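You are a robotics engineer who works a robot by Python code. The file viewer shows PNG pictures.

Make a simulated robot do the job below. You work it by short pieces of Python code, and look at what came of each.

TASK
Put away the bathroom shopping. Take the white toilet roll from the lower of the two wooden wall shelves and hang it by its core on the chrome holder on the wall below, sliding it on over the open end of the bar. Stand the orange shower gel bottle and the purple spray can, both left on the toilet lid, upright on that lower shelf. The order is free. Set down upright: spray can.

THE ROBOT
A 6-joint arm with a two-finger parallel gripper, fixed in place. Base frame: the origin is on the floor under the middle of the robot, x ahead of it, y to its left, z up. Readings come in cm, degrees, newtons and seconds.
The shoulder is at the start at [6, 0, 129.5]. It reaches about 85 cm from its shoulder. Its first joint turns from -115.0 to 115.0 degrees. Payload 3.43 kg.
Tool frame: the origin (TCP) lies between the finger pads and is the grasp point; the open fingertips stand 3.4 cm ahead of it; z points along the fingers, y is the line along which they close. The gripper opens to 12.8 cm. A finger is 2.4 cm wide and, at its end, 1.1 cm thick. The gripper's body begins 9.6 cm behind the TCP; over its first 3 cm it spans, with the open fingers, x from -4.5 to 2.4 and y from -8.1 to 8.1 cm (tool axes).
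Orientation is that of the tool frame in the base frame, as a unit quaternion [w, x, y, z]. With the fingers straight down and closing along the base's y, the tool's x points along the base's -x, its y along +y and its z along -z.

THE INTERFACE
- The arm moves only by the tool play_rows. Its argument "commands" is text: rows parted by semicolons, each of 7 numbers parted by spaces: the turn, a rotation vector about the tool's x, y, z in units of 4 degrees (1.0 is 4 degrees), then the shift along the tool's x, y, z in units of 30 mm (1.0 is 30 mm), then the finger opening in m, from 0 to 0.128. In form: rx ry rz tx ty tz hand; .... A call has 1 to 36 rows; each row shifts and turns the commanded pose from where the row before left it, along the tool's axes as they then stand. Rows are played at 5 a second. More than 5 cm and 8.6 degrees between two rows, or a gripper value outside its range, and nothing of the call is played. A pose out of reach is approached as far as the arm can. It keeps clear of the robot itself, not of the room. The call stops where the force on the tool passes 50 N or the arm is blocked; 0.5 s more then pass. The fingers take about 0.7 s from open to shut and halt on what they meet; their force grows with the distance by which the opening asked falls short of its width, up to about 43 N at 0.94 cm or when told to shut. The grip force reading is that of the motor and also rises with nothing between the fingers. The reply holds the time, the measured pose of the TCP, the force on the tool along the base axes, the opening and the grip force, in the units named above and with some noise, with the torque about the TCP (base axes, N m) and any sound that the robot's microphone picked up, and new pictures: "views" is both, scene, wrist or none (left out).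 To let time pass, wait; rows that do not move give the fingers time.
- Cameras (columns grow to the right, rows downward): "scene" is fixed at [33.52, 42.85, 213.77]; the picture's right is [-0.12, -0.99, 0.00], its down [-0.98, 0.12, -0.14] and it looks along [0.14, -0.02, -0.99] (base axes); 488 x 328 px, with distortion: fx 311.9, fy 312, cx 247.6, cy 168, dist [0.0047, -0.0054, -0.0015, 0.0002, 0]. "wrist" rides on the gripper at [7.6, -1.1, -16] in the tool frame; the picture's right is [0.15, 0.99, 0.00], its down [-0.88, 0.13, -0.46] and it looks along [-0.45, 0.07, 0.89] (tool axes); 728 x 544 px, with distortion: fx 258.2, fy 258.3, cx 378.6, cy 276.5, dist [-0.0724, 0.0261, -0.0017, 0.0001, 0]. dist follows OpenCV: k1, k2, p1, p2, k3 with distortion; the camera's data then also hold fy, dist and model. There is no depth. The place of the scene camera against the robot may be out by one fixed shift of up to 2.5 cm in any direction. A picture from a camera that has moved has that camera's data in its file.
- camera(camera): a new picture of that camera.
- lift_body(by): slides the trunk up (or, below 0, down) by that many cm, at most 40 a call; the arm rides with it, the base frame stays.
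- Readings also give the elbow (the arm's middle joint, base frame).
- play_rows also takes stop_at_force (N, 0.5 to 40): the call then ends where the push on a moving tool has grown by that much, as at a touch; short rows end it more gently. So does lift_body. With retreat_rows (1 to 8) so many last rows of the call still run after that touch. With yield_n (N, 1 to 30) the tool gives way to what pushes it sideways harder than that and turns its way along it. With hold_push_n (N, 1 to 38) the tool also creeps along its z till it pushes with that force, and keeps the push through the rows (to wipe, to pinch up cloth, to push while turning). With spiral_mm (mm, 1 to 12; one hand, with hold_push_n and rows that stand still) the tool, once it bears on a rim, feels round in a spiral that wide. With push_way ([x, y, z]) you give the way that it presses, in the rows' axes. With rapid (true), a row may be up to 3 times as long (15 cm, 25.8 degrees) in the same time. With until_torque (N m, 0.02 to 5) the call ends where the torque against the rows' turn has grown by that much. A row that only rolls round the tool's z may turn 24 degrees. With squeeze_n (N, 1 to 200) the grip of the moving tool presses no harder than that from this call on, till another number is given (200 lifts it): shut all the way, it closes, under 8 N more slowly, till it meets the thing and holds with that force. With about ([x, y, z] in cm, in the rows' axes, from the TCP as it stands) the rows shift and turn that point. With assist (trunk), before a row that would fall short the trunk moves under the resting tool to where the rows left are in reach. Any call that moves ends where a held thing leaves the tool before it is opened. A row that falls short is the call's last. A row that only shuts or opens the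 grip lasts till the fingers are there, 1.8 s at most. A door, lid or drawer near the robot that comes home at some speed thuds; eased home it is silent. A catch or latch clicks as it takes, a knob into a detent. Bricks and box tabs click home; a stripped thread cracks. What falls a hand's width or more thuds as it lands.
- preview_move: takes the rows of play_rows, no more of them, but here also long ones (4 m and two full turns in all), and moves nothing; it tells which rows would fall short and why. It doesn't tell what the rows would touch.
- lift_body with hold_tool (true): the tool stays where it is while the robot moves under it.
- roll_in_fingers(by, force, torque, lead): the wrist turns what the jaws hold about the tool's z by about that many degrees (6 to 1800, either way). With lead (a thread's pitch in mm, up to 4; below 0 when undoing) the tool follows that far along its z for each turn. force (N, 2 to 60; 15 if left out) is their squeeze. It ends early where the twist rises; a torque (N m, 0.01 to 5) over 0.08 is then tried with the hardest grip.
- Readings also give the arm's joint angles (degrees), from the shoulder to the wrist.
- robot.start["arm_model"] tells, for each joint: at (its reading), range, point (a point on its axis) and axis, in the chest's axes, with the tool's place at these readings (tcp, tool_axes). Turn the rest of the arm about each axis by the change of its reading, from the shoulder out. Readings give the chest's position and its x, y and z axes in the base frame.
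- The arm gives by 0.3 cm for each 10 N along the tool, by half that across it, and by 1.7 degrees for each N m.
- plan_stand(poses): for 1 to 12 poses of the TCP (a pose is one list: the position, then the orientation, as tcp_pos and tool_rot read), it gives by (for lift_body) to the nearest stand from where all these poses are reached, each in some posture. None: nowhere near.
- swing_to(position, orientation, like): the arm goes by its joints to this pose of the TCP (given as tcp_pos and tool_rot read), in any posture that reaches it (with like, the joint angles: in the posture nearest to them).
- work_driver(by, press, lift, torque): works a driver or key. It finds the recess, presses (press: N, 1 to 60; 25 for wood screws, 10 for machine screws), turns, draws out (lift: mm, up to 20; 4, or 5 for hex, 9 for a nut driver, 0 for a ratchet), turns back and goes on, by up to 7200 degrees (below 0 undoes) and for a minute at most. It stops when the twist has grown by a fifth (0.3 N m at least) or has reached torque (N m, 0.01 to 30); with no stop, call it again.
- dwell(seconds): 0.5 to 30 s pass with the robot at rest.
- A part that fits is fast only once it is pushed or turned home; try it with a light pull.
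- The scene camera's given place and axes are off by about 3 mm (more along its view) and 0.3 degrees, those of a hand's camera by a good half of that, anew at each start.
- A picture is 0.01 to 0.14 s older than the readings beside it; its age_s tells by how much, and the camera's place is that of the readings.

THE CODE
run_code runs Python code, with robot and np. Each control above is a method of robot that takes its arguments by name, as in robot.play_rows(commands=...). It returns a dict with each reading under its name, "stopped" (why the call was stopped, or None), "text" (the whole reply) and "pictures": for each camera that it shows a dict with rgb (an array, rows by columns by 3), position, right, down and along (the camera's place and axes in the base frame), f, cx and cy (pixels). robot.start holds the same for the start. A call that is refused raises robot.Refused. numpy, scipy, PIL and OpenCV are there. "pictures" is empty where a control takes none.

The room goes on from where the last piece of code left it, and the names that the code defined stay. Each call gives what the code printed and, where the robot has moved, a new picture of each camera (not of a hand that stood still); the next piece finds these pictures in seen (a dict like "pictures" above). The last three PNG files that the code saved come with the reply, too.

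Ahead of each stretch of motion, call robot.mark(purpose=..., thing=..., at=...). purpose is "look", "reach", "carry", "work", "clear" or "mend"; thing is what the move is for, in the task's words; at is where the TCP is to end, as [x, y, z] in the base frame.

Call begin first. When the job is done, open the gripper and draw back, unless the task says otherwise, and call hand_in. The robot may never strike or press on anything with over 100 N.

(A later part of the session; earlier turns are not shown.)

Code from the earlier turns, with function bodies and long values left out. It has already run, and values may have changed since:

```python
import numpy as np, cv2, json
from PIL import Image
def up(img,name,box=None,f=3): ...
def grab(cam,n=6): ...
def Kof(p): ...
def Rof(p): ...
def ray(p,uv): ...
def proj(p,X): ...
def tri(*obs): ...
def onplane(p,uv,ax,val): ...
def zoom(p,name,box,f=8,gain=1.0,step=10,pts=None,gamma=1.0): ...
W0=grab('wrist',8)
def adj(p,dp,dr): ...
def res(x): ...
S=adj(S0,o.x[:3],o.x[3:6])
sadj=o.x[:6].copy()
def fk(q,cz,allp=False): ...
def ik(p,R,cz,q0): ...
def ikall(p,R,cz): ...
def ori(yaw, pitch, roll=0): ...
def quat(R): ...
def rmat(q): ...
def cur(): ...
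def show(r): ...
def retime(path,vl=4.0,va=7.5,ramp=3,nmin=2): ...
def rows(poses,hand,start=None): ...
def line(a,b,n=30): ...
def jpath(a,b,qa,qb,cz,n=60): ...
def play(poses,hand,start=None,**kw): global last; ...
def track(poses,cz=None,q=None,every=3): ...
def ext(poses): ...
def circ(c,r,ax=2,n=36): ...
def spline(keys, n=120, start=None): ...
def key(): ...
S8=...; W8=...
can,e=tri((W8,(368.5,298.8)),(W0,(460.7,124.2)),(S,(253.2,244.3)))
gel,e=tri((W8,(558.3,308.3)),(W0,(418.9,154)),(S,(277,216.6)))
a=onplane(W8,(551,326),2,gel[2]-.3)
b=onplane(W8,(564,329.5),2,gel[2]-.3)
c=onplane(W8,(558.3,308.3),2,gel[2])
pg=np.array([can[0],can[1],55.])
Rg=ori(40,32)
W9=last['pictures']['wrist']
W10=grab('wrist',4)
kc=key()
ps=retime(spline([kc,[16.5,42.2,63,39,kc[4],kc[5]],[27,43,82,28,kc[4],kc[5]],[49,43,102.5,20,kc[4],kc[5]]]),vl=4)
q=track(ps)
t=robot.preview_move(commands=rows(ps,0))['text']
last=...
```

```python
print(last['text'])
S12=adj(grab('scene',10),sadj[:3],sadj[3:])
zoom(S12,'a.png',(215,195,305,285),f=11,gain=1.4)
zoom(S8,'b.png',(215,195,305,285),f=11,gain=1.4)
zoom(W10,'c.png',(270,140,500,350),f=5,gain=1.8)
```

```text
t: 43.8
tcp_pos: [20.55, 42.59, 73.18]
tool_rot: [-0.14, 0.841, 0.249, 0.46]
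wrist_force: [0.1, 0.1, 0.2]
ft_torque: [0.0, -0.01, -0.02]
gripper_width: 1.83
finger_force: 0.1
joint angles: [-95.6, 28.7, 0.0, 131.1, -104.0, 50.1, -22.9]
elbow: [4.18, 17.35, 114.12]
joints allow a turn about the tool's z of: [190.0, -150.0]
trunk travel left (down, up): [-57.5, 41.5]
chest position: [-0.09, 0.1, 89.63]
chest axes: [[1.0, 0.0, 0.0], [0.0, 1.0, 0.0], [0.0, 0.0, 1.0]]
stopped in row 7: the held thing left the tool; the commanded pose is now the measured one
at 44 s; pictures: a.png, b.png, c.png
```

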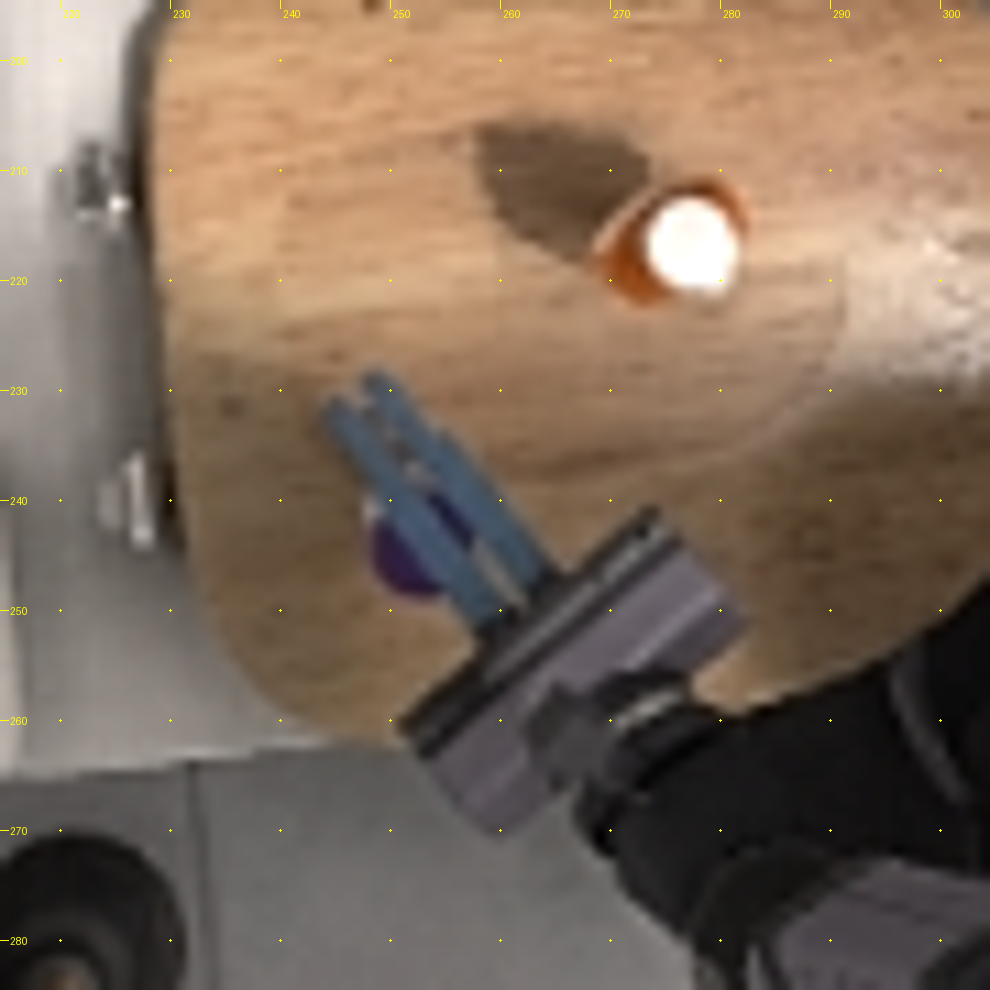

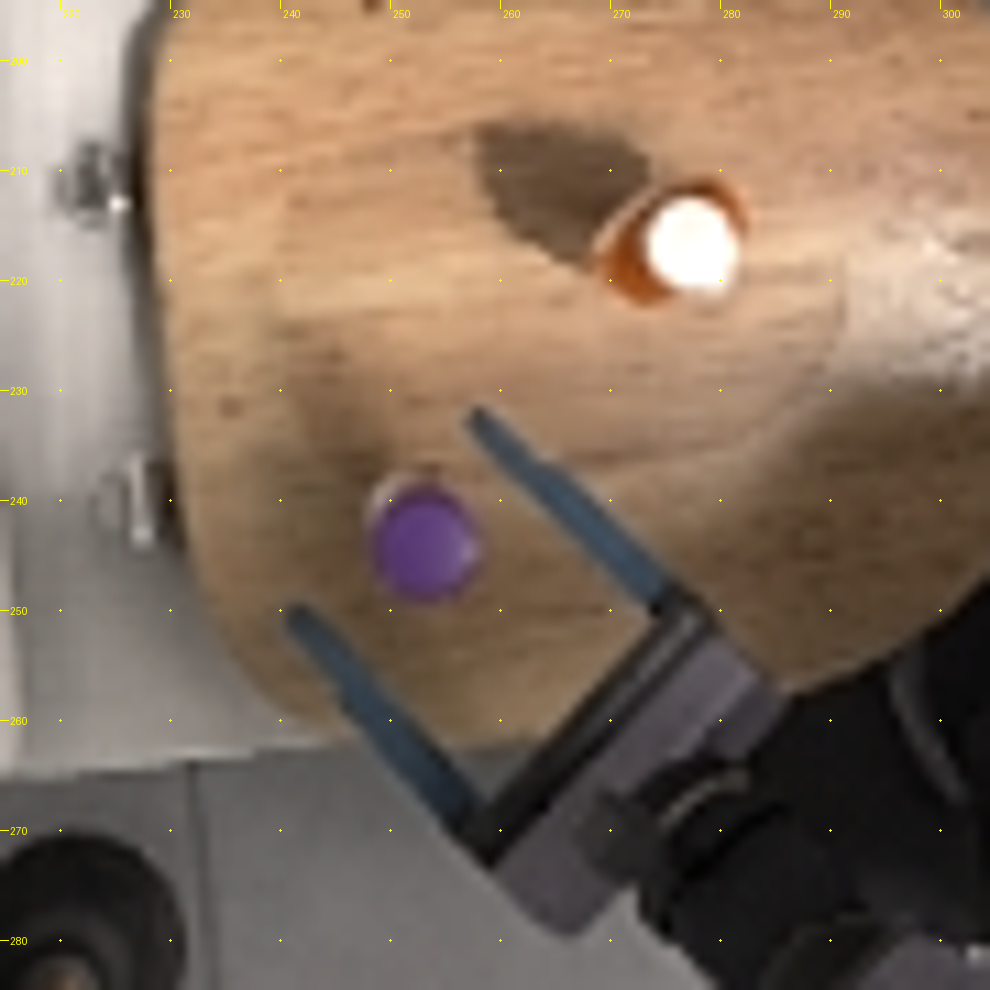

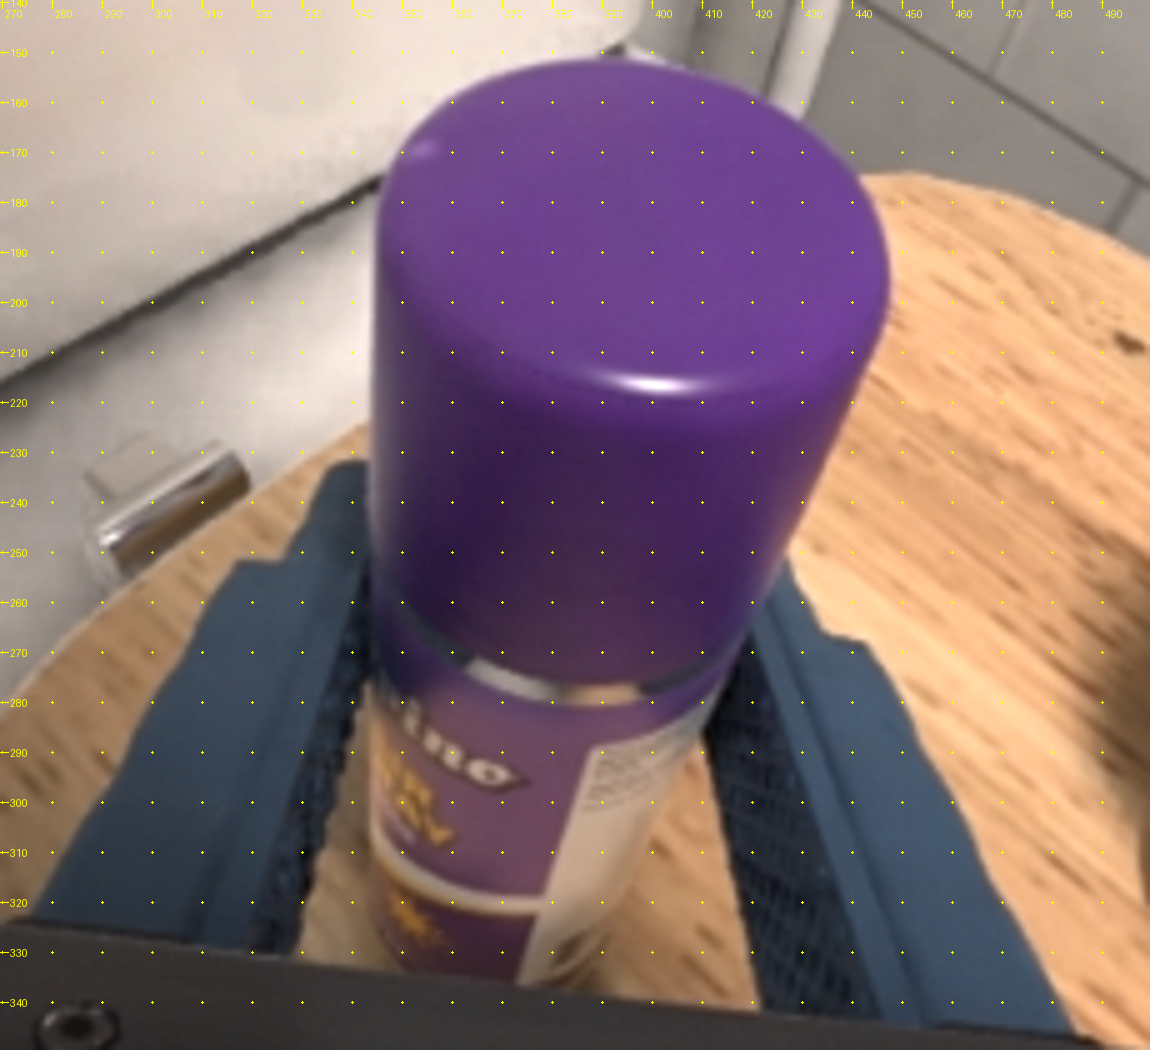

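```python
robot.mark(purpose='mend',thing='purple spray can',at=[15.8,42,53.5])
ps=retime(line(cur(),([15.7,41.9,68.5],ori(40,32))),vl=1.8,ramp=2)
play(ps,.10)
W13=grab('wrist')
print(onplane(W13,(368.5,298.8),2,62.5))
zoom(W13,'a.png',(320,245,430,345),f=8,gain=1.5,pts=np.concatenate([[[15.8,41.9,62.5]],circ([15.8,41.9,62.3],2.2)]))
```

```text
{'stopped': None, 't': 45.7, 'tcp_pos': [15.64, 42.07, 68.68], 'tool_rot': [-0.167, 0.822, 0.3, 0.455], 'wrist_force': [-0.1, 0.3, -0.1], 'ft_torque': [-0.01, 0.01, 0.04], 'gripper_width': 10.01, 'finger_force': 0.2, 'joint angles': [-103.2, 37.0, 0.0, 133.4, -111.0, 54.2, -10.5], 'chest position': [-0.1, 0.11, 89.63]}
  > joints allow a turn about the tool's z of: [180.0, -160.0]
[16.07 42.68 62.5 ]
at 46 s; pictures: scene, wrist, a.png
```

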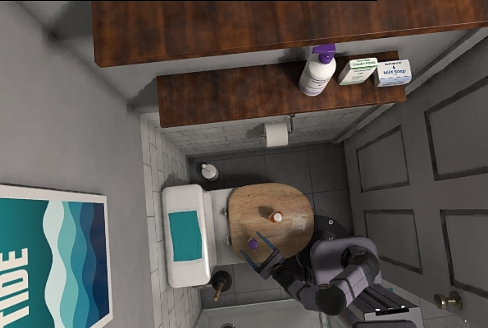

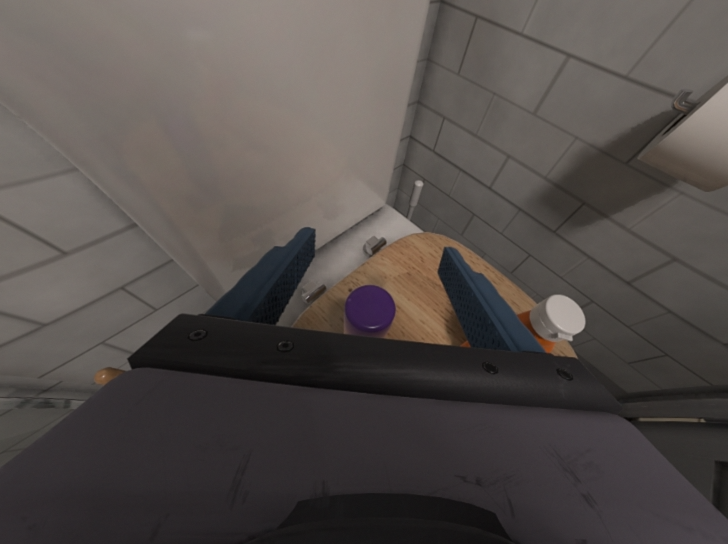

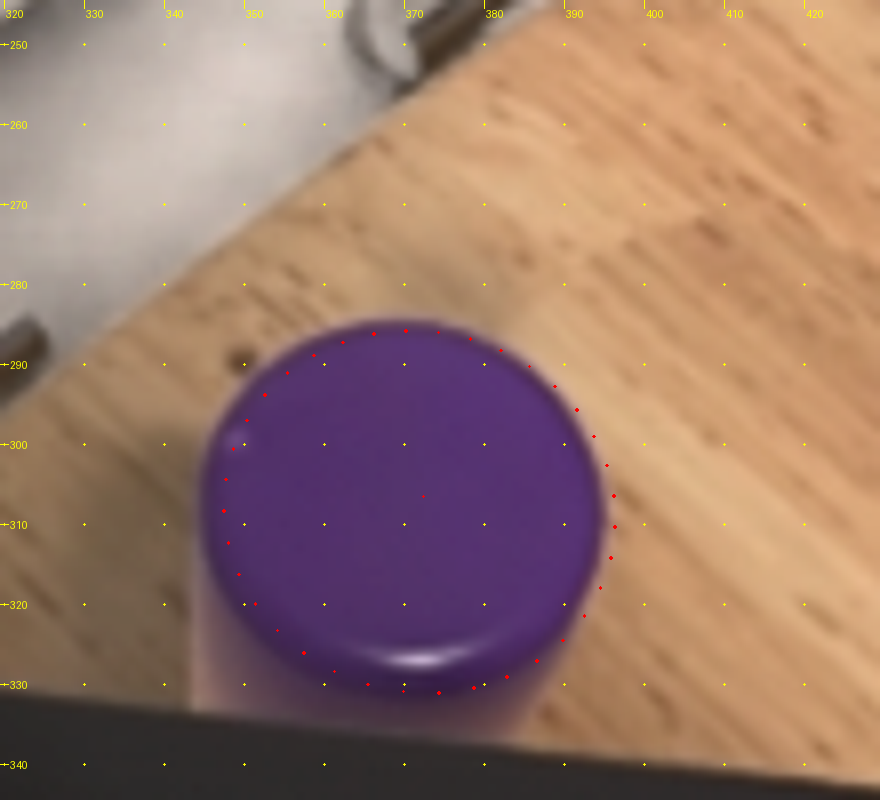

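```python
pg=np.array([15.75,42.05,54.2]);Rg=ori(40,32)
play(retime(line(cur(),(pg,Rg)),vl=2.4),.10,views='none')
last=robot.play_rows(commands='0 0 0 0 0 0 0; 0 0 0 0 0 0 0',squeeze_n=200);show(last)
Wa=grab('wrist',3);pc_grasp=cur();kc=key()
p,R=cur()
play(retime(line(cur(),(p+[0,0,2],R)),vl=.5,ramp=1),0,stop_at_force=15)
Wb=grab('wrist',3)
Image.fromarray(np.hstack([Wa['rgb'][110:350,270:520],Wb['rgb'][110:350,270:520]])).resize((1500,720),Image.BICUBIC).save('a.png')
```

```text
{'stopped': None, 't': 47.9, 'tcp_pos': [15.79, 42.03, 53.84], 'tool_rot': [-0.166, 0.822, 0.299, 0.455], 'wrist_force': [0.1, 0.7, 0.0], 'ft_torque': [-0.01, 0.01, 0.04], 'gripper_width': 10.01, 'finger_force': 0.0, 'joint angles': [-103.0, 67.5, 0.0, 118.5, -120.1, 60.9, 6.2], 'chest position': [-0.09, 0.1, 89.63]}
  > joints allow a turn about the tool's z of: [160.0, -170.0]
{'stopped': None, 't': 49.1, 'tcp_pos': [15.79, 42.04, 53.85], 'tool_rot': [-0.166, 0.822, 0.299, 0.455], 'wrist_force': [0.1, -0.8, -0.6], 'ft_torque': [-0.01, 0.0, 0.02], 'gripper_width': 4.69, 'finger_force': 43.2, 'joint angles': [-103.0, 67.5, 0.0, 118.5, -120.1, 60.9, 6.2], 'chest position': [-0.09, 0.1, 89.63]}
  > mean force: [0.02, -0.19, 0.27]
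  > joints allow a turn about the tool's z of: [160.0, -170.0]
{'stopped': None, 't': 50.5, 'tcp_pos': [15.87, 41.9, 56.01], 'tool_rot': [-0.166, 0.822, 0.299, 0.455], 'wrist_force': [0.0, 0.6, -1.9], 'ft_torque': [0.0, 0.03, 0.01], 'gripper_width': 4.69, 'finger_force': 42.9, 'joint angles': [-102.7, 63.2, 0.0, 121.8, -119.9, 60.4, 5.1], 'chest position': [-0.09, 0.1, 89.63]}
  > joints allow a turn about the tool's z of: [160.0, -170.0]
at 51 s; pictures: scene, wrist, a.png
```

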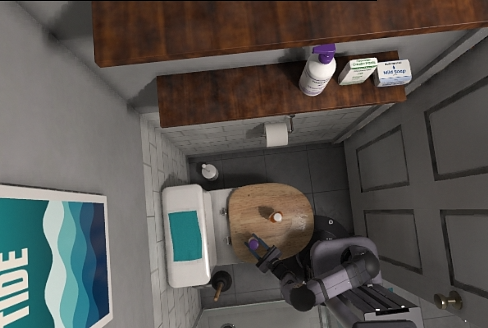

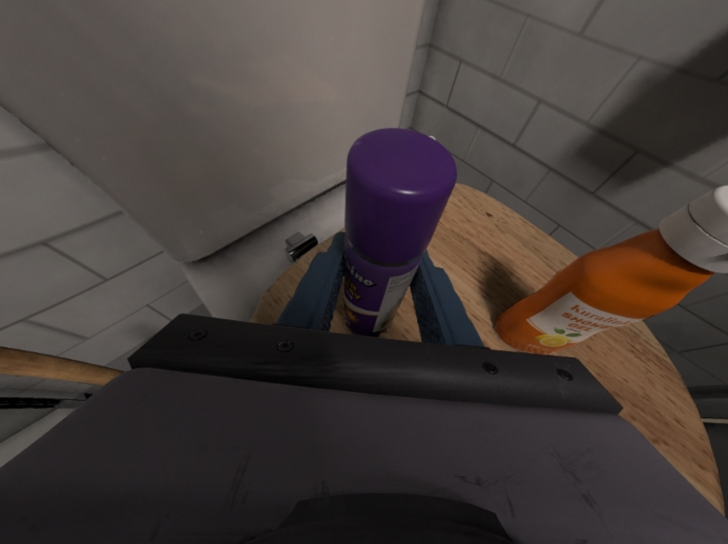

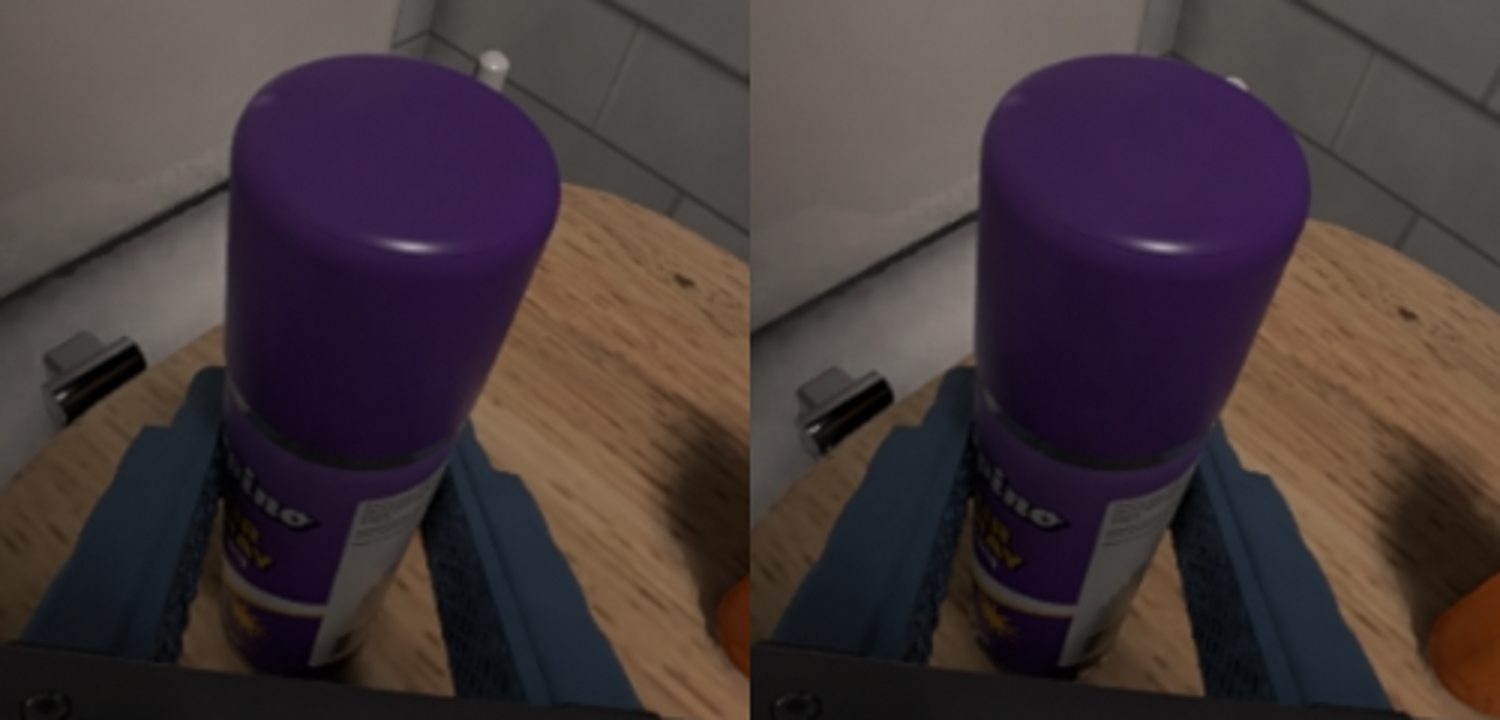

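```python
def captop(p):
    im=p['rgb'].astype(float);m=(im[...,2]>im[...,1]*1.5+8);m[:,:330]=0;m[:,470:]=0;m[330:]=0
    ys=[np.argmax(m[:,u]) for u in range(370,425)];return round(float(np.mean(ys)),2)
last=robot.dwell(seconds=1);show(last)
Wc=grab('wrist',3);print(captop(Wa),captop(Wb),captop(Wc))
```

```text
{'stopped': None, 't': 51.5, 'tcp_pos': [15.87, 41.93, 56.0], 'tool_rot': [-0.166, 0.822, 0.299, 0.455], 'wrist_force': [0.0, -0.5, -2.4], 'ft_torque': [-0.01, 0.0, 0.05], 'gripper_width': 4.69, 'finger_force': 42.9, 'joint angles': [-102.7, 63.2, 0.0, 121.7, -119.9, 60.4, 5.1], 'chest position': [-0.09, 0.11, 89.63]}
  > mean force: [-0.04, -0.06, -1.51]
131.15 131.07 131.16
at 52 s; pictures: scene, wrist
```

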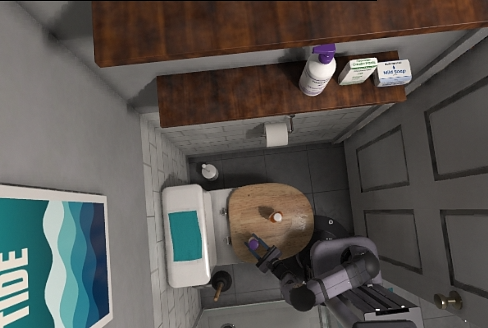

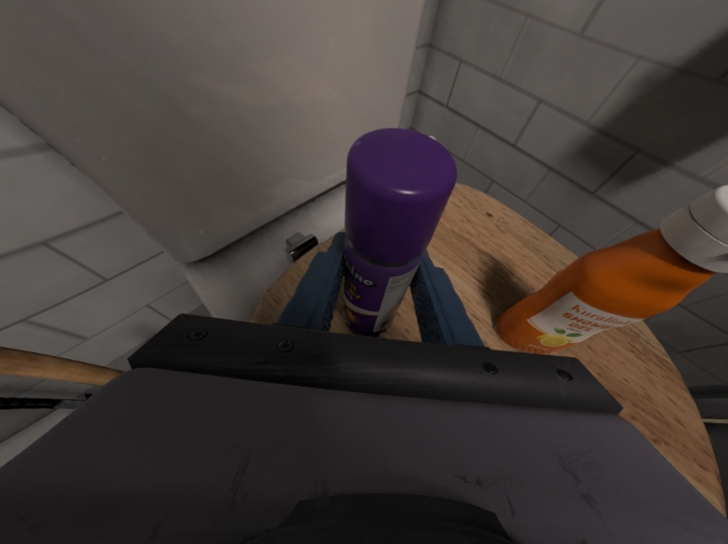

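```python
ps=retime(spline([key(),[16.5,42.2,63,39,kc[4],kc[5]],[27,43,82,28,kc[4],kc[5]],[49,43,101.8,20,kc[4],kc[5]]]),vl=3.2,ramp=6)
print(len(ps))
robot.mark(purpose='carry',thing='purple spray can',at=[64.3,45,138])
play(ps,0,views='wrist');W11=last['pictures']['wrist'];Image.fromarray(W11['rgb']).save('a.png');print(captop(W11))
if last['stopped'] is None and last['gripper_width']>4 and abs(captop(W11)-131)<4:
    last=robot.lift_body(by=40);show(last);W14=grab('wrist',3);print(captop(W14))
```

```text
24
{'stopped': None, 't': 56.6, 'tcp_pos': [49.07, 42.88, 101.78], 'tool_rot': [-0.085, 0.86, 0.153, 0.479], 'wrist_force': [0.1, 0.1, -2.0], 'ft_torque': [0.0, 0.03, -0.02], 'gripper_width': 4.69, 'finger_force': 43.1, 'joint angles': [-57.1, 16.6, 0.0, 83.5, -52.1, 40.3, -114.1], 'chest position': [-0.08, 0.11, 89.63]}
  > joints allow a turn about the tool's z of: [280.0, -50.0]
130.53
{'stopped': None, 't': 62.0, 'tcp_pos': [49.02, 43.01, 141.77], 'tool_rot': [-0.085, 0.86, 0.153, 0.479], 'wrist_force': [-0.1, 0.1, -0.8], 'ft_torque': [0.02, -0.01, -0.02], 'gripper_width': 4.69, 'finger_force': 43.4, 'joint angles': [-57.1, 16.7, 0.0, 83.5, -52.2, 40.3, -113.9], 'chest position': [-0.07, -0.02, 129.51]}
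130.38
at 62 s; pictures: scene, wrist, a.png
```

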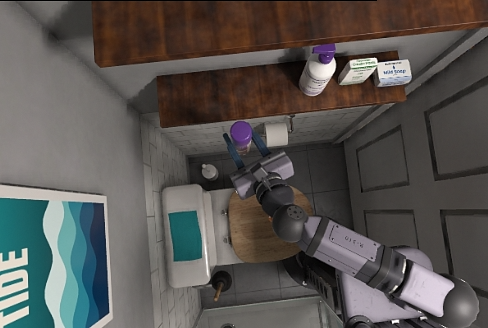

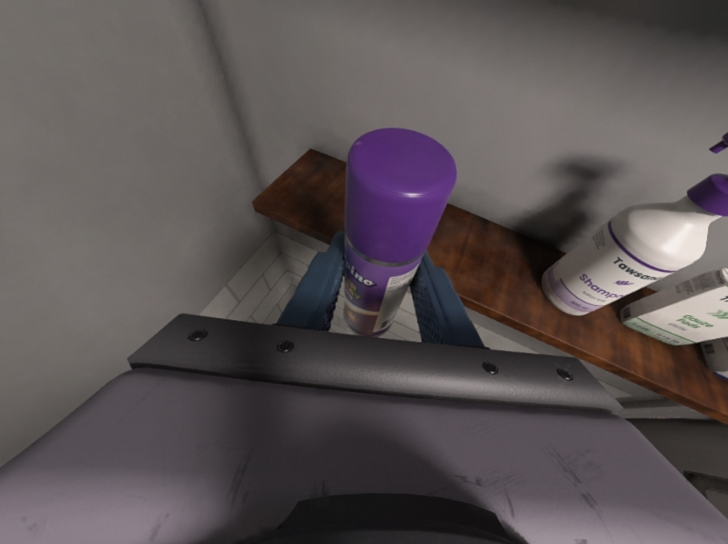

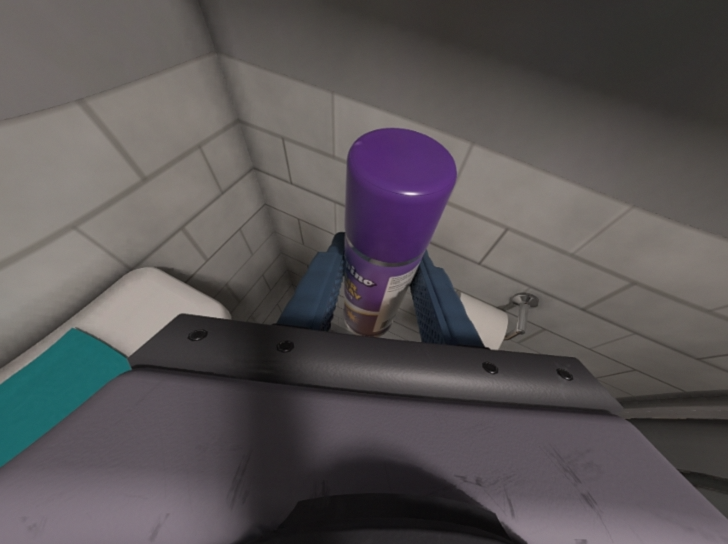

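```python
Rp=ori(20,kc[4],kc[5])
ps=retime(spline([key(),[61,44.6,141,20,kc[4],kc[5]],[64.3,45,139.3,20,kc[4],kc[5]]]),vl=2.4)
t=robot.preview_move(commands=rows(ps,0))['text'];print(t)
if t.startswith('every'):
    play(ps,0,views='none')
    if last['stopped'] is None:
        play(retime(line(cur(),([64.3,45,137.2],Rp)),vl=.22,ramp=1),0,stop_at_force=3)
        print(captop(last['pictures']['wrist']),np.round(key(),1),np.round(kc,1))
```

```text
every row is in reach
{'stopped': None, 't': 64.3, 'tcp_pos': [64.28, 44.87, 139.48], 'tool_rot': [-0.084, 0.861, 0.151, 0.478], 'wrist_force': [-0.2, -0.1, -1.5], 'ft_torque': [0.0, -0.01, 0.01], 'gripper_width': 4.69, 'finger_force': 42.6, 'joint angles': [-44.6, 45.1, 0.0, 42.4, -32.2, 41.7, -141.1], 'chest position': [-0.07, -0.02, 129.5]}
  > joints allow a turn about the tool's z of: [310.0, -30.0]
{'stopped': "stopped in row 10: the force on the tool changed by as much as was asked; the commanded pose now lies on the row's line, as far along as the tool got", 't': 66.8, 'tcp_pos': [64.18, 44.98, 137.94], 'tool_rot': [-0.084, 0.861, 0.15, 0.478], 'wrist_force': [-0.1, 0.1, -0.4], 'ft_torque': [0.02, 0.05, 0.01], 'gripper_width': 4.69, 'finger_force': 43.4, 'joint angles': [-44.7, 44.6, 0.0, 46.3, -34.6, 38.8, -137.9], 'chest position': [-0.08, -0.04, 129.49]}
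  > joints allow a turn about the tool's z of: [310.0, -30.0]
  > stopped in row 10: the force on the tool changed by as much as was asked; the commanded pose now lies on the row's line, as far along as the tool got
Traceback (most recent call last):
  File "code30", line 8, in <module>
    print(captop(last['pictures']['wrist']),np.round(key(),1),np.round(kc,1))
                 ~~~~~~~~~~~~~~~~^^^^^^^^^
KeyError: 'wrist'
at 67 s; pictures: scene, wrist
```

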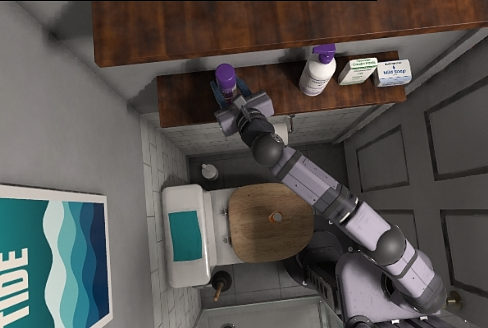

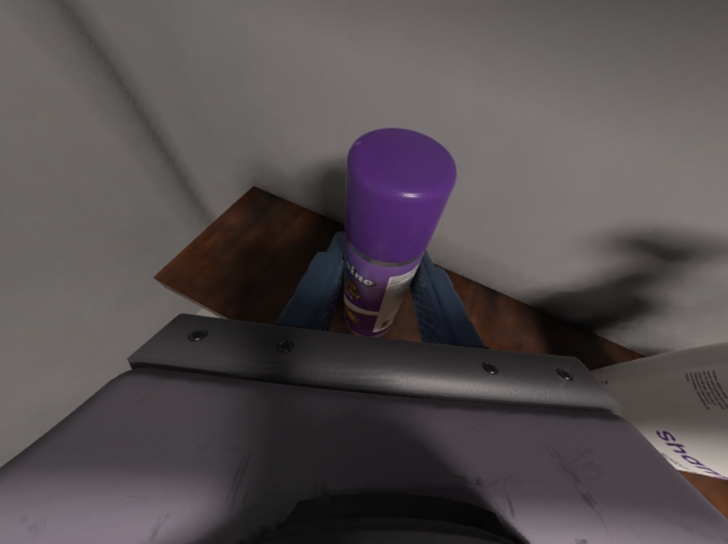

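```python
p,R=cur();k0=key();print(captop(seen['wrist']),np.round(k0,1),np.round(kc,1))
d=np.array([np.cos(np.radians(k0[3])),np.sin(np.radians(k0[3])),0])
p2=p-d*10+[0,0,1.5]
psA=[(p,R)]*3+retime(line((p,R),(p2,R)),vl=2.6)
psB=retime(spline([[*p2,*k0[3:]],[46,38,135,2,32,0],[35,33,122,-30,32,0],[27.0,29.9,111,-60,32,0]]),vl=3.8)
q=track(psA);q=track(psB,q=q);track(line(([27,29.9,71],ori(-60,32)),([27.55,29,54.5],ori(-60,32)),4),cz=89.6,q=q,every=1)
t=robot.preview_move(commands=rows(psA+psB,.09))['text'];print(t)
if t.startswith('every'):
    robot.mark(purpose='clear',thing='purple spray can',at=p2.round(1).tolist())
    play(psA,[.055,.07]+[.09]*(len(psA)-2),views='wrist');Image.fromarray(last['pictures']['wrist']['rgb']).save('a.png')
    if last['stopped'] is None:
        robot.mark(purpose='reach',thing='orange shower gel bottle',at=[27.55,29,54.5])
        play(psB,.09,start=psA[-1])
```

```text
130.8 [6.420e+01 4.500e+01 1.379e+02 1.980e+01 3.190e+01 1.000e-01] [15.8 42.  53.8 40.  32.1  0.1]
0 tcp [ 64.2  45.  137.9] z [ 0.8   0.29 -0.53] q [ -45.   44.   46.  -35.   39. -138.] e 0.0 elb [ 23.  16. 148.] wr [ 44.  38. 151.]
3 tcp [ 63.4  44.7 138.1] z [ 0.8   0.29 -0.53] q [ -45.   42.   51.  -36.   38. -136.] e 0.0 elb [ 22.  16. 149.] wr [ 43.  37. 151.]
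6 tcp [ 57.1  42.4 139.1] z [ 0.8   0.29 -0.53] q [ -49.   27.   74.  -47.   34. -123.] e 0.0 elb [ 17.  12. 154.] wr [ 37.  35. 152.]
8 tcp [ 54.8  41.6 139.4] z [ 0.8   0.29 -0.53] q [ -50.   22.   80.  -50.   34. -118.] e 0.0 elb [ 15.  11. 156.] wr [ 35.  34. 153.]
0 tcp [ 53.7  41.2 139.1] z [ 0.81  0.26 -0.53] q [ -52.   21.   82.  -53.   36. -113.] e 0.0 elb [ 15.  11. 156.] wr [ 33.  35. 152.]
3 tcp [ 45.7  37.9 134.8] z [ 0.85  0.02 -0.53] q [-64.  18.  95. -66.  55. -83.] e 0.0 elb [ 11.  11. 157.] wr [ 24.  37. 148.]
6 tcp [ 38.8  34.7 127.1] z [ 0.81 -0.26 -0.53] q [-73.  26.  99. -62.  73. -59.] e 0.0 elb [ 11.  15. 155.] wr [ 19.  41. 140.]
9 tcp [ 32.5  32.  118.8] z [ 0.66 -0.53 -0.53] q [-78.  40.  93. -50.  85. -41.] e 0.0 elb [ 11.  21. 150.] wr [ 16.  45. 132.]
12 tcp [ 27.6  30.1 111.8] z [ 0.45 -0.72 -0.53] q [-78.  53.  84. -36.  92. -29.] e 0.0 elb [ 11.  25. 145.] wr [ 16.  48. 125.]
13 tcp [ 27.   29.9 111. ] z [ 0.42 -0.73 -0.53] q [-78.  54.  83. -35.  93. -27.] e 0.0 elb [ 11.  26. 144.] wr [ 16.  48. 124.]
0 tcp [27.  29.9 71. ] z [ 0.42 -0.73 -0.53] q [-78.  54.  83. -35.  92. -27.] e 0.0 elb [ 11.  26. 104.] wr [16. 48. 84.]
1 tcp [27.2 29.6 65.5] z [ 0.42 -0.73 -0.53] q [-78.  62.  80. -35.  88. -24.] e 0.0 elb [ 12.  27. 101.] wr [17. 48. 79.]
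2 tcp [27.4 29.3 60. ] z [ 0.42 -0.73 -0.53] q [-77.  70.  76. -35.  85. -22.] e 0.0 elb [12. 28. 96.] wr [17. 48. 73.]
3 tcp [27.6 29.  54.5] z [ 0.42 -0.73 -0.53] q [-77.  79.  69. -36.  83. -21.] e 0.0 elb [13. 29. 92.] wr [17. 47. 68.]
every row is in reach
{'stopped': None, 't': 69.7, 'tcp_pos': [54.82, 41.59, 139.44], 'tool_rot': [-0.087, 0.862, 0.151, 0.475], 'wrist_force': [0.0, 0.2, 0.3], 'ft_torque': [-0.01, -0.01, 0.0], 'gripper_width': 8.98, 'finger_force': 0.1, 'joint angles': [-49.8, 22.2, 0.0, 79.5, -48.2, 34.1, -119.9], 'chest position': [-0.08, -0.03, 129.5]}
  > joints allow a turn about the tool's z of: [290.0, -50.0]
{'stopped': None, 't': 73.0, 'tcp_pos': [26.94, 29.78, 111.32], 'tool_rot': [0.245, 0.758, -0.435, 0.42], 'wrist_force': [0.1, -0.2, 0.5], 'ft_torque': [0.0, -0.02, -0.02], 'gripper_width': 8.98, 'finger_force': 0.0, 'joint angles': [-77.8, 53.8, 0.0, 83.2, -34.7, 92.5, -27.7], 'chest position': [-0.09, -0.04, 129.5]}
  > joints allow a turn about the tool's z of: [200.0, -140.0]
at 73 s; pictures: scene, wrist, a.png
```

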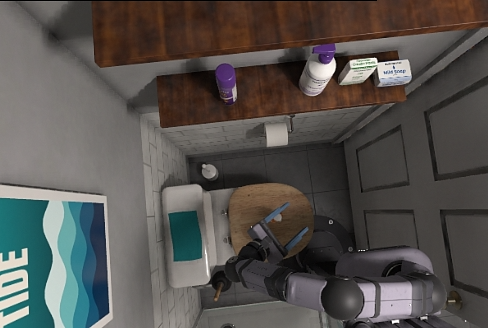

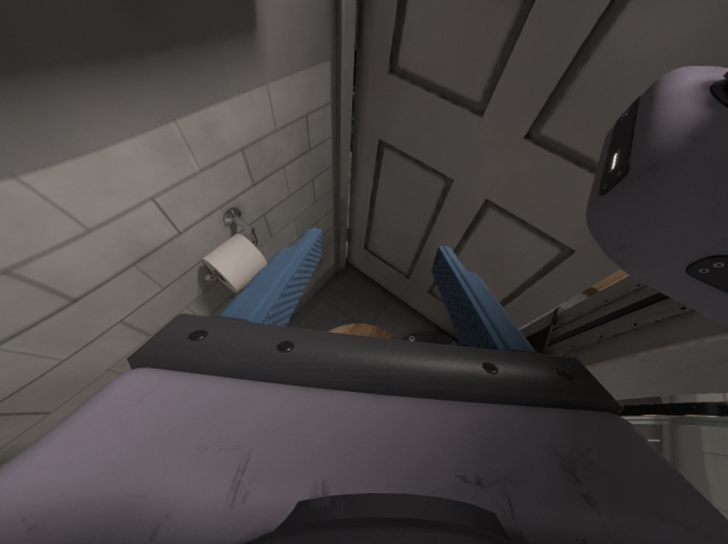

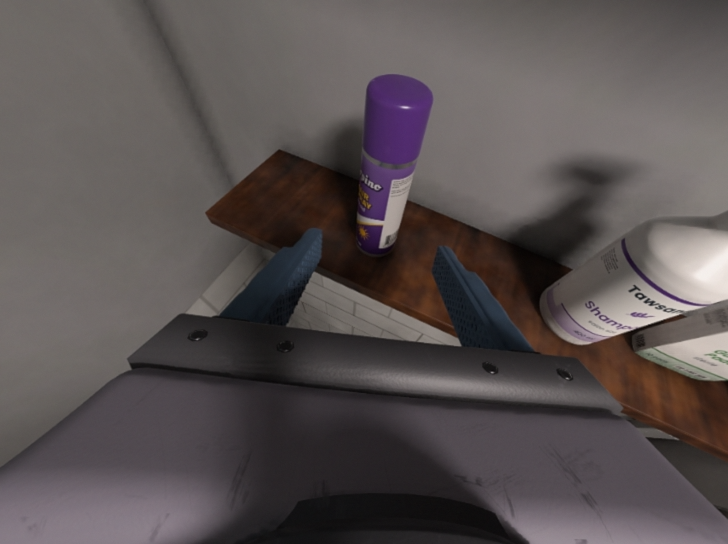

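```python
ws=[onplane(S,uv,2,124) for uv in[(223,268),(226,279)]];print(ws)
if max(w[1] for w in ws)<57:
    last=robot.lift_body(by=-40);show(last)
    W15=grab('wrist',4)
    u=np.array([np.cos(np.radians(-60)),np.sin(np.radians(-60)),0])
    zoom(W15,'a.png',(310,235,440,350),f=8,gain=1.3,pts=np.array([gel]+[[gel[0],gel[1],58]+u*s for s in np.arange(-6,6.1,1)]))
```

```text
[array([ 17.11,  51.51, 124.  ]), array([ 14.09,  50.99, 124.  ])]
{'stopped': None, 't': 78.3, 'tcp_pos': [27.0, 29.65, 71.31], 'tool_rot': [0.245, 0.759, -0.435, 0.418], 'wrist_force': [-0.4, 1.4, 0.3], 'ft_torque': [-0.01, 0.02, -0.01], 'gripper_width': 8.98, 'finger_force': 0.1, 'joint angles': [-77.8, 53.6, 0.0, 83.2, -34.6, 92.5, -27.7], 'chest position': [-0.05, -0.05, 89.47]}
at 78 s; pictures: scene, wrist, a.png
```

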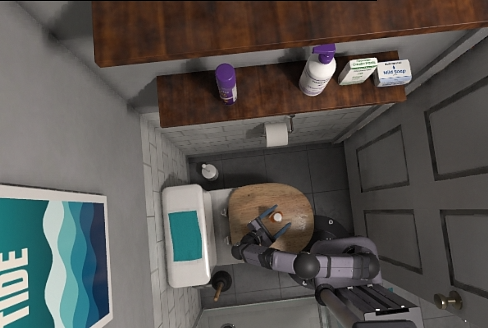

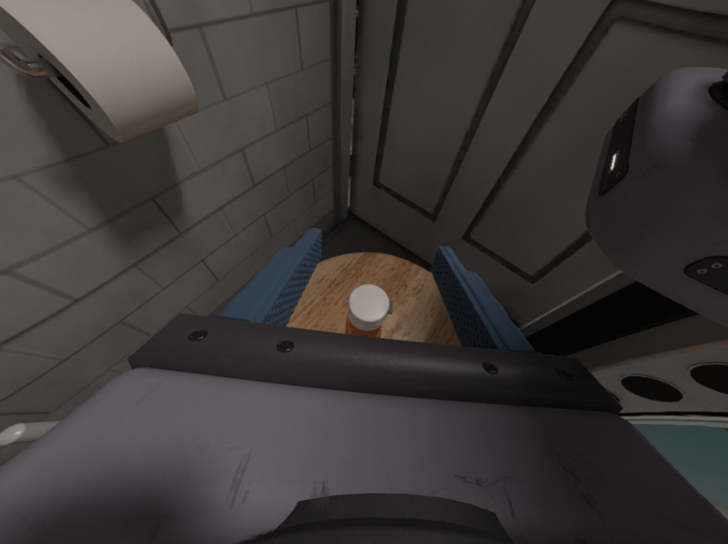

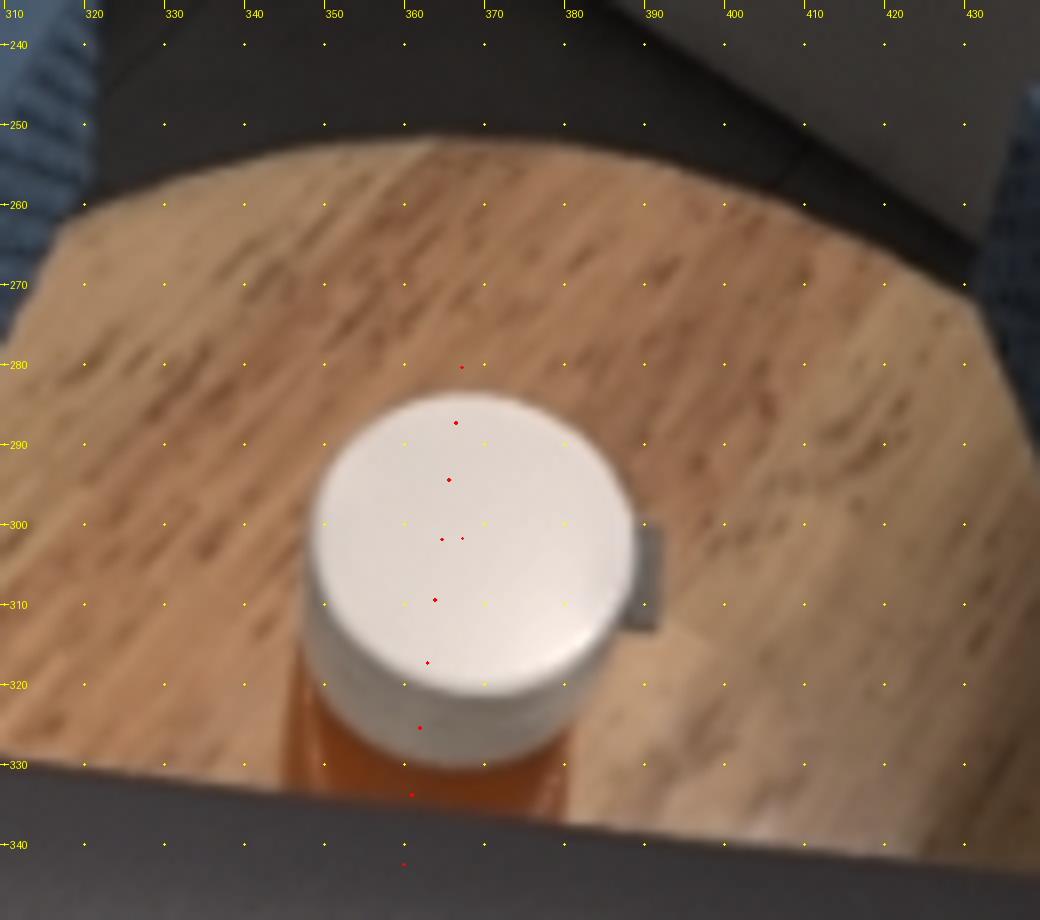

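```python
pg=np.array([27.45,28.95,55.]);Rg=ori(-60,32)
ps=retime(line(cur(),(pg,Rg)),vl=2.6)
t=robot.preview_move(commands=rows(ps,.09))['text'];print(t)
if t.startswith('every'):
    play(ps,.09,views='wrist');Image.fromarray(last['pictures']['wrist']['rgb']).save('a.png')
    if last['stopped'] is None and np.linalg.norm(last['wrist_force'])<4:
        last=robot.play_rows(commands='0 0 0 0 0 0 0; 0 0 0 0 0 0 0',squeeze_n=35);show(last)
        Wa=grab('wrist',3);kg=key()
```

```text
every row is in reach
{'stopped': None, 't': 80.6, 'tcp_pos': [27.34, 29.01, 54.88], 'tool_rot': [0.242, 0.758, -0.438, 0.419], 'wrist_force': [0.4, -0.2, 0.8], 'ft_torque': [-0.01, 0.0, 0.04], 'gripper_width': 8.98, 'finger_force': 0.0, 'joint angles': [-77.2, 78.0, 0.0, 70.4, -35.4, 82.6, -21.1], 'chest position': [-0.05, -0.05, 89.5]}
  > joints allow a turn about the tool's z of: [190.0, -150.0]
{'stopped': None, 't': 82.5, 'tcp_pos': [27.36, 29.03, 54.91], 'tool_rot': [0.242, 0.758, -0.438, 0.419], 'wrist_force': [-0.1, -0.9, -0.3], 'ft_torque': [0.01, -0.03, 0.0], 'gripper_width': 3.98, 'finger_force': 34.5, 'joint angles': [-77.2, 78.0, 0.0, 70.3, -35.4, 82.7, -21.1], 'chest position': [-0.05, -0.05, 89.5]}
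  > mean force: [0.09, 0.09, 0.29]
  > joints allow a turn about the tool's z of: [190.0, -150.0]
at 83 s; pictures: scene, wrist, a.png
```

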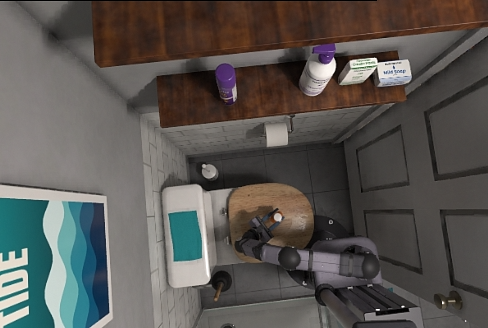

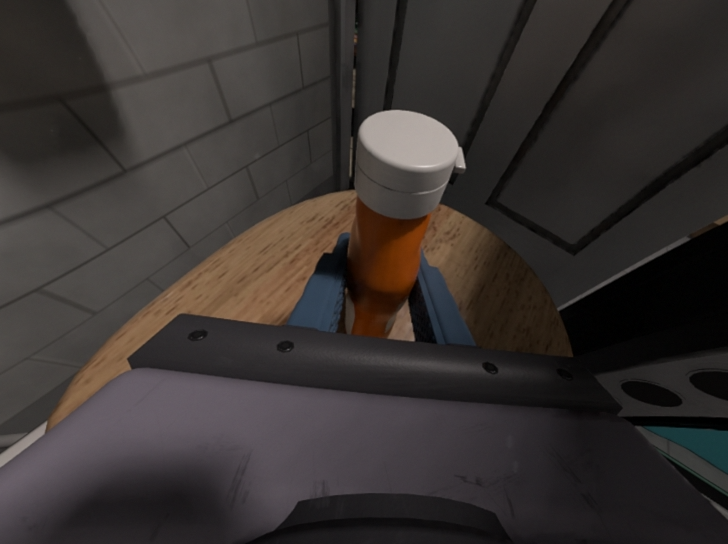

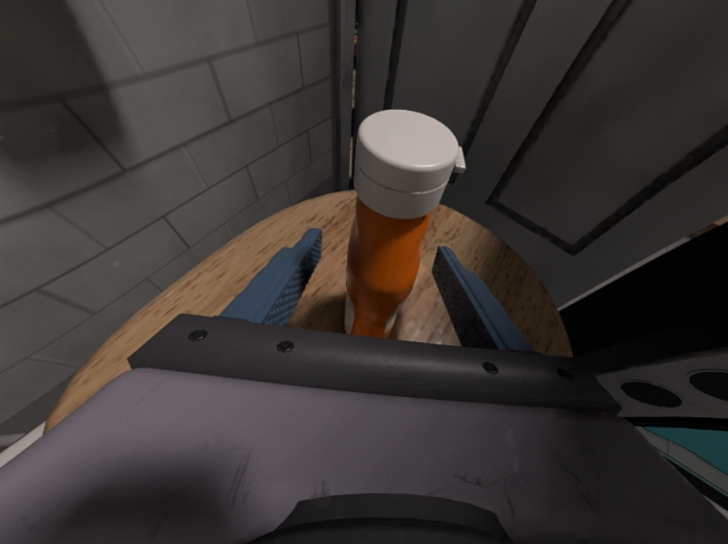

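```python
def orangetop(p):
    im=p['rgb'].astype(float);m=(im[...,0]>im[...,1]*1.7+8)&(im[...,0]>im[...,2]*2.5);m[:150]=0;m[335:]=1
    return round(float(np.median([np.argmax(m[:,u]) for u in range(375,410)])),1)
o0=orangetop(Wa);p,R=cur()
robot.mark(purpose='carry',thing='orange shower gel bottle',at=[64.6,34,139])
play([(p+[0,0,z],R) for z in(.1,.4,.9,1.5,2.1,2.5)],0,squeeze_n=200,views='wrist')
o1=orangetop(last['pictures']['wrist']);print(o0,o1)
if last['stopped'] is None and abs(o1-o0)<=2:
    ps=retime(spline([key(),[28,29.3,65,-56,kg[4],kg[5]],[36,31,84,-28,kg[4],kg[5]],[48.5,32.5,102.5,4,kg[4],kg[5]]]),vl=3.2,ramp=5)
    q=track(ps,every=4);track(line(([48.5,32.5,142.5],ori(4,32)),([64.6,34,140],ori(4,32)),4),cz=129.5,q=q,every=1)
    t=robot.preview_move(commands=rows(ps,0))['text'];print(t)
    if t.startswith('every'):
        play(ps,0,views='wrist');o2=orangetop(last['pictures']['wrist']);print(o2)
        if last['stopped'] is None and abs(o2-o0)<=3:
            last=robot.lift_body(by=40);show(last);print(orangetop(grab('wrist',2)))
```

```text
{'stopped': None, 't': 84.0, 'tcp_pos': [27.52, 29.06, 57.18], 'tool_rot': [0.243, 0.758, -0.438, 0.418], 'wrist_force': [-0.1, -0.7, -2.7], 'ft_torque': [0.04, -0.01, 0.02], 'gripper_width': 3.98, 'finger_force': 34.9, 'joint angles': [-77.1, 73.8, 0.0, 73.9, -35.4, 83.1, -21.5], 'chest position': [-0.04, -0.04, 89.5]}
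  > joints allow a turn about the tool's z of: [190.0, -150.0]
219.0 219.0
0 tcp [27.5 29.1 57.8] z [ 0.42 -0.73 -0.53] q [-77.  73.  74. -35.  83. -22.] e 0.0 elb [13. 29. 95.] wr [17. 47. 71.]
4 tcp [28.2 29.4 66.7] z [ 0.49 -0.69 -0.53] q [-78.  58.  86. -39.  85. -26.] e 0.0 elb [ 12.  26. 102.] wr [16. 47. 80.]
8 tcp [33.  30.5 78.5] z [ 0.67 -0.51 -0.53] q [-77.  37.  98. -51.  82. -40.] e 0.0 elb [ 11.  20. 111.] wr [16. 43. 92.]
12 tcp [39.2 31.5 89.6] z [ 0.8  -0.27 -0.53] q [-71.  19. 103. -62.  73. -61.] e 0.0 elb [ 10.  12. 116.] wr [ 19.  38. 103.]
16 tcp [46.1 32.3 99.5] z [ 0.85 -0.02 -0.53] q [-60.   9.  98. -62.  57. -90.] e 0.0 elb [ 10.   7. 118.] wr [ 25.  33. 113.]
19 tcp [ 48.5  32.5 102.5] z [ 0.84  0.06 -0.53] q [ -56.    7.   94.  -58.   51. -101.] e 0.0 elb [ 10.   6. 119.] wr [ 27.  31. 116.]
0 tcp [ 48.5  32.5 142.5] z [ 0.85  0.06 -0.53] q [ -56.    7.   94.  -58.   51. -101.] e 0.0 elb [ 10.   6. 159.] wr [ 27.  31. 156.]
1 tcp [ 53.9  33.  141.7] z [ 0.85  0.06 -0.53] q [ -50.   15.   86.  -56.   47. -106.] e 0.0 elb [ 13.   8. 157.] wr [ 33.  32. 155.]
2 tcp [ 59.2  33.5 140.8] z [ 0.85  0.06 -0.53] q [ -45.   23.   76.  -53.   44. -112.] e 0.0 elb [ 16.  10. 155.] wr [ 38.  32. 154.]
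3 tcp [ 64.6  34.  140. ] z [ 0.85  0.06 -0.53] q [ -41.   33.   62.  -48.   44. -120.] e 0.0 elb [ 20.  12. 153.] wr [ 43.  33. 153.]
every row is in reach
{'stopped': None, 't': 88.5, 'tcp_pos': [48.4, 32.54, 102.68], 'tool_rot': [-0.015, 0.874, 0.03, 0.485], 'wrist_force': [0.2, 0.0, -2.5], 'ft_torque': [0.0, -0.06, 0.0], 'gripper_width': 3.98, 'finger_force': 35.0, 'joint angles': [-56.0, 7.2, 0.0, 94.2, -58.2, 52.2, -101.2], 'chest position': [-0.03, -0.04, 89.5]}
  > joints allow a turn about the tool's z of: [270.0, -70.0]
219.0
{'stopped': None, 't': 93.7, 'tcp_pos': [48.3, 32.62, 142.65], 'tool_rot': [-0.015, 0.874, 0.03, 0.485], 'wrist_force': [0.2, 0.3, -2.9], 'ft_torque': [-0.01, 0.04, -0.03], 'gripper_width': 3.98, 'finger_force': 35.1, 'joint angles': [-56.1, 7.2, 0.0, 94.1, -58.1, 52.3, -101.3], 'chest position': [0.12, -0.04, 129.44]}
219.0
at 94 s; pictures: scene, wrist
```

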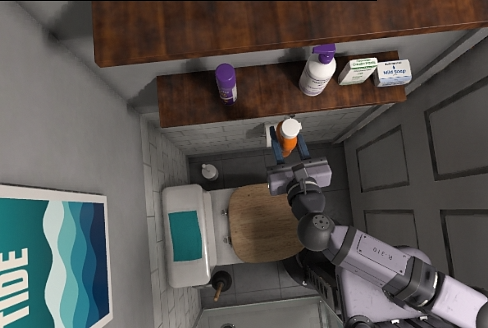

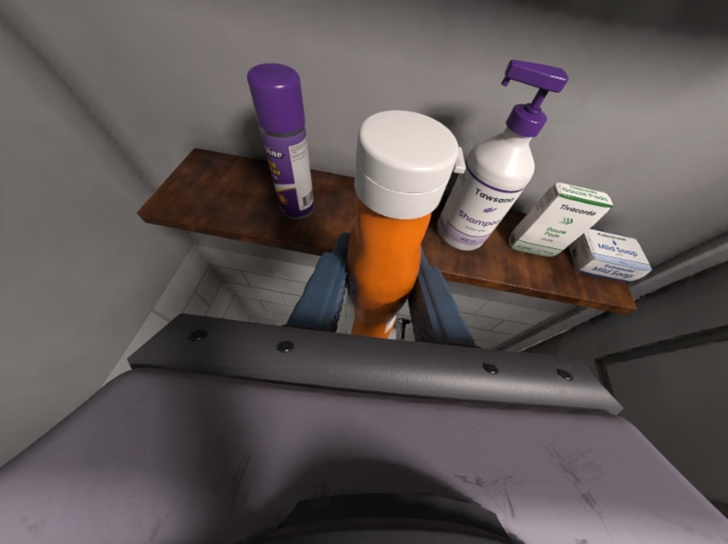

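```python
Rp=ori(4,kg[4],kg[5])
ps=retime(spline([key(),[61,33.7,142,4,kg[4],kg[5]],[64.7,34,140.1,4,kg[4],kg[5]]]),vl=2.4)
t=robot.preview_move(commands=rows(ps,0))['text'];print(t)
if t.startswith('every'):
    play(ps,0,views='none')
    if last['stopped'] is None:
        play(retime(line(cur(),([64.7,34,138.2],Rp)),vl=.22,ramp=1),0,stop_at_force=4)
        print(orangetop(grab('wrist',2)),np.round(key(),1).tolist(),np.round(kg,1))
```

```text
every row is in reach
{'stopped': None, 't': 96.5, 'tcp_pos': [64.75, 34.0, 140.18], 'tool_rot': [-0.019, 0.875, 0.031, 0.484], 'wrist_force': [0.6, -0.1, -2.9], 'ft_torque': [-0.01, 0.02, 0.02], 'gripper_width': 3.98, 'finger_force': 35.2, 'joint angles': [-40.8, 32.6, 0.0, 62.2, -46.8, 43.7, -120.7], 'chest position': [0.12, -0.04, 129.44]}
  > joints allow a turn about the tool's z of: [290.0, -50.0]
{'stopped': "stopped in row 9: the force on the tool changed by as much as was asked; the commanded pose now lies on the row's line, as far along as the tool got", 't': 98.8, 'tcp_pos': [64.57, 34.01, 138.92], 'tool_rot': [-0.02, 0.874, 0.031, 0.484], 'wrist_force': [-0.4, -0.1, -0.6], 'ft_torque': [0.0, 0.02, 0.0], 'gripper_width': 3.98, 'finger_force': 34.9, 'joint angles': [-41.0, 32.6, 0.0, 64.5, -48.8, 42.2, -118.0], 'chest position': [0.07, -0.06, 129.43]}
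  > joints allow a turn about the tool's z of: [290.0, -50.0]
  > stopped in row 9: the force on the tool changed by as much as was asked; the commanded pose now lies on the row's line, as far along as the tool got
219.0 [64.6, 34.0, 138.9, 4.4, 32.0, 0.3] [ 27.4  29.   54.9 -60.   32.1   0. ]
at 99 s; pictures: scene, wrist
```

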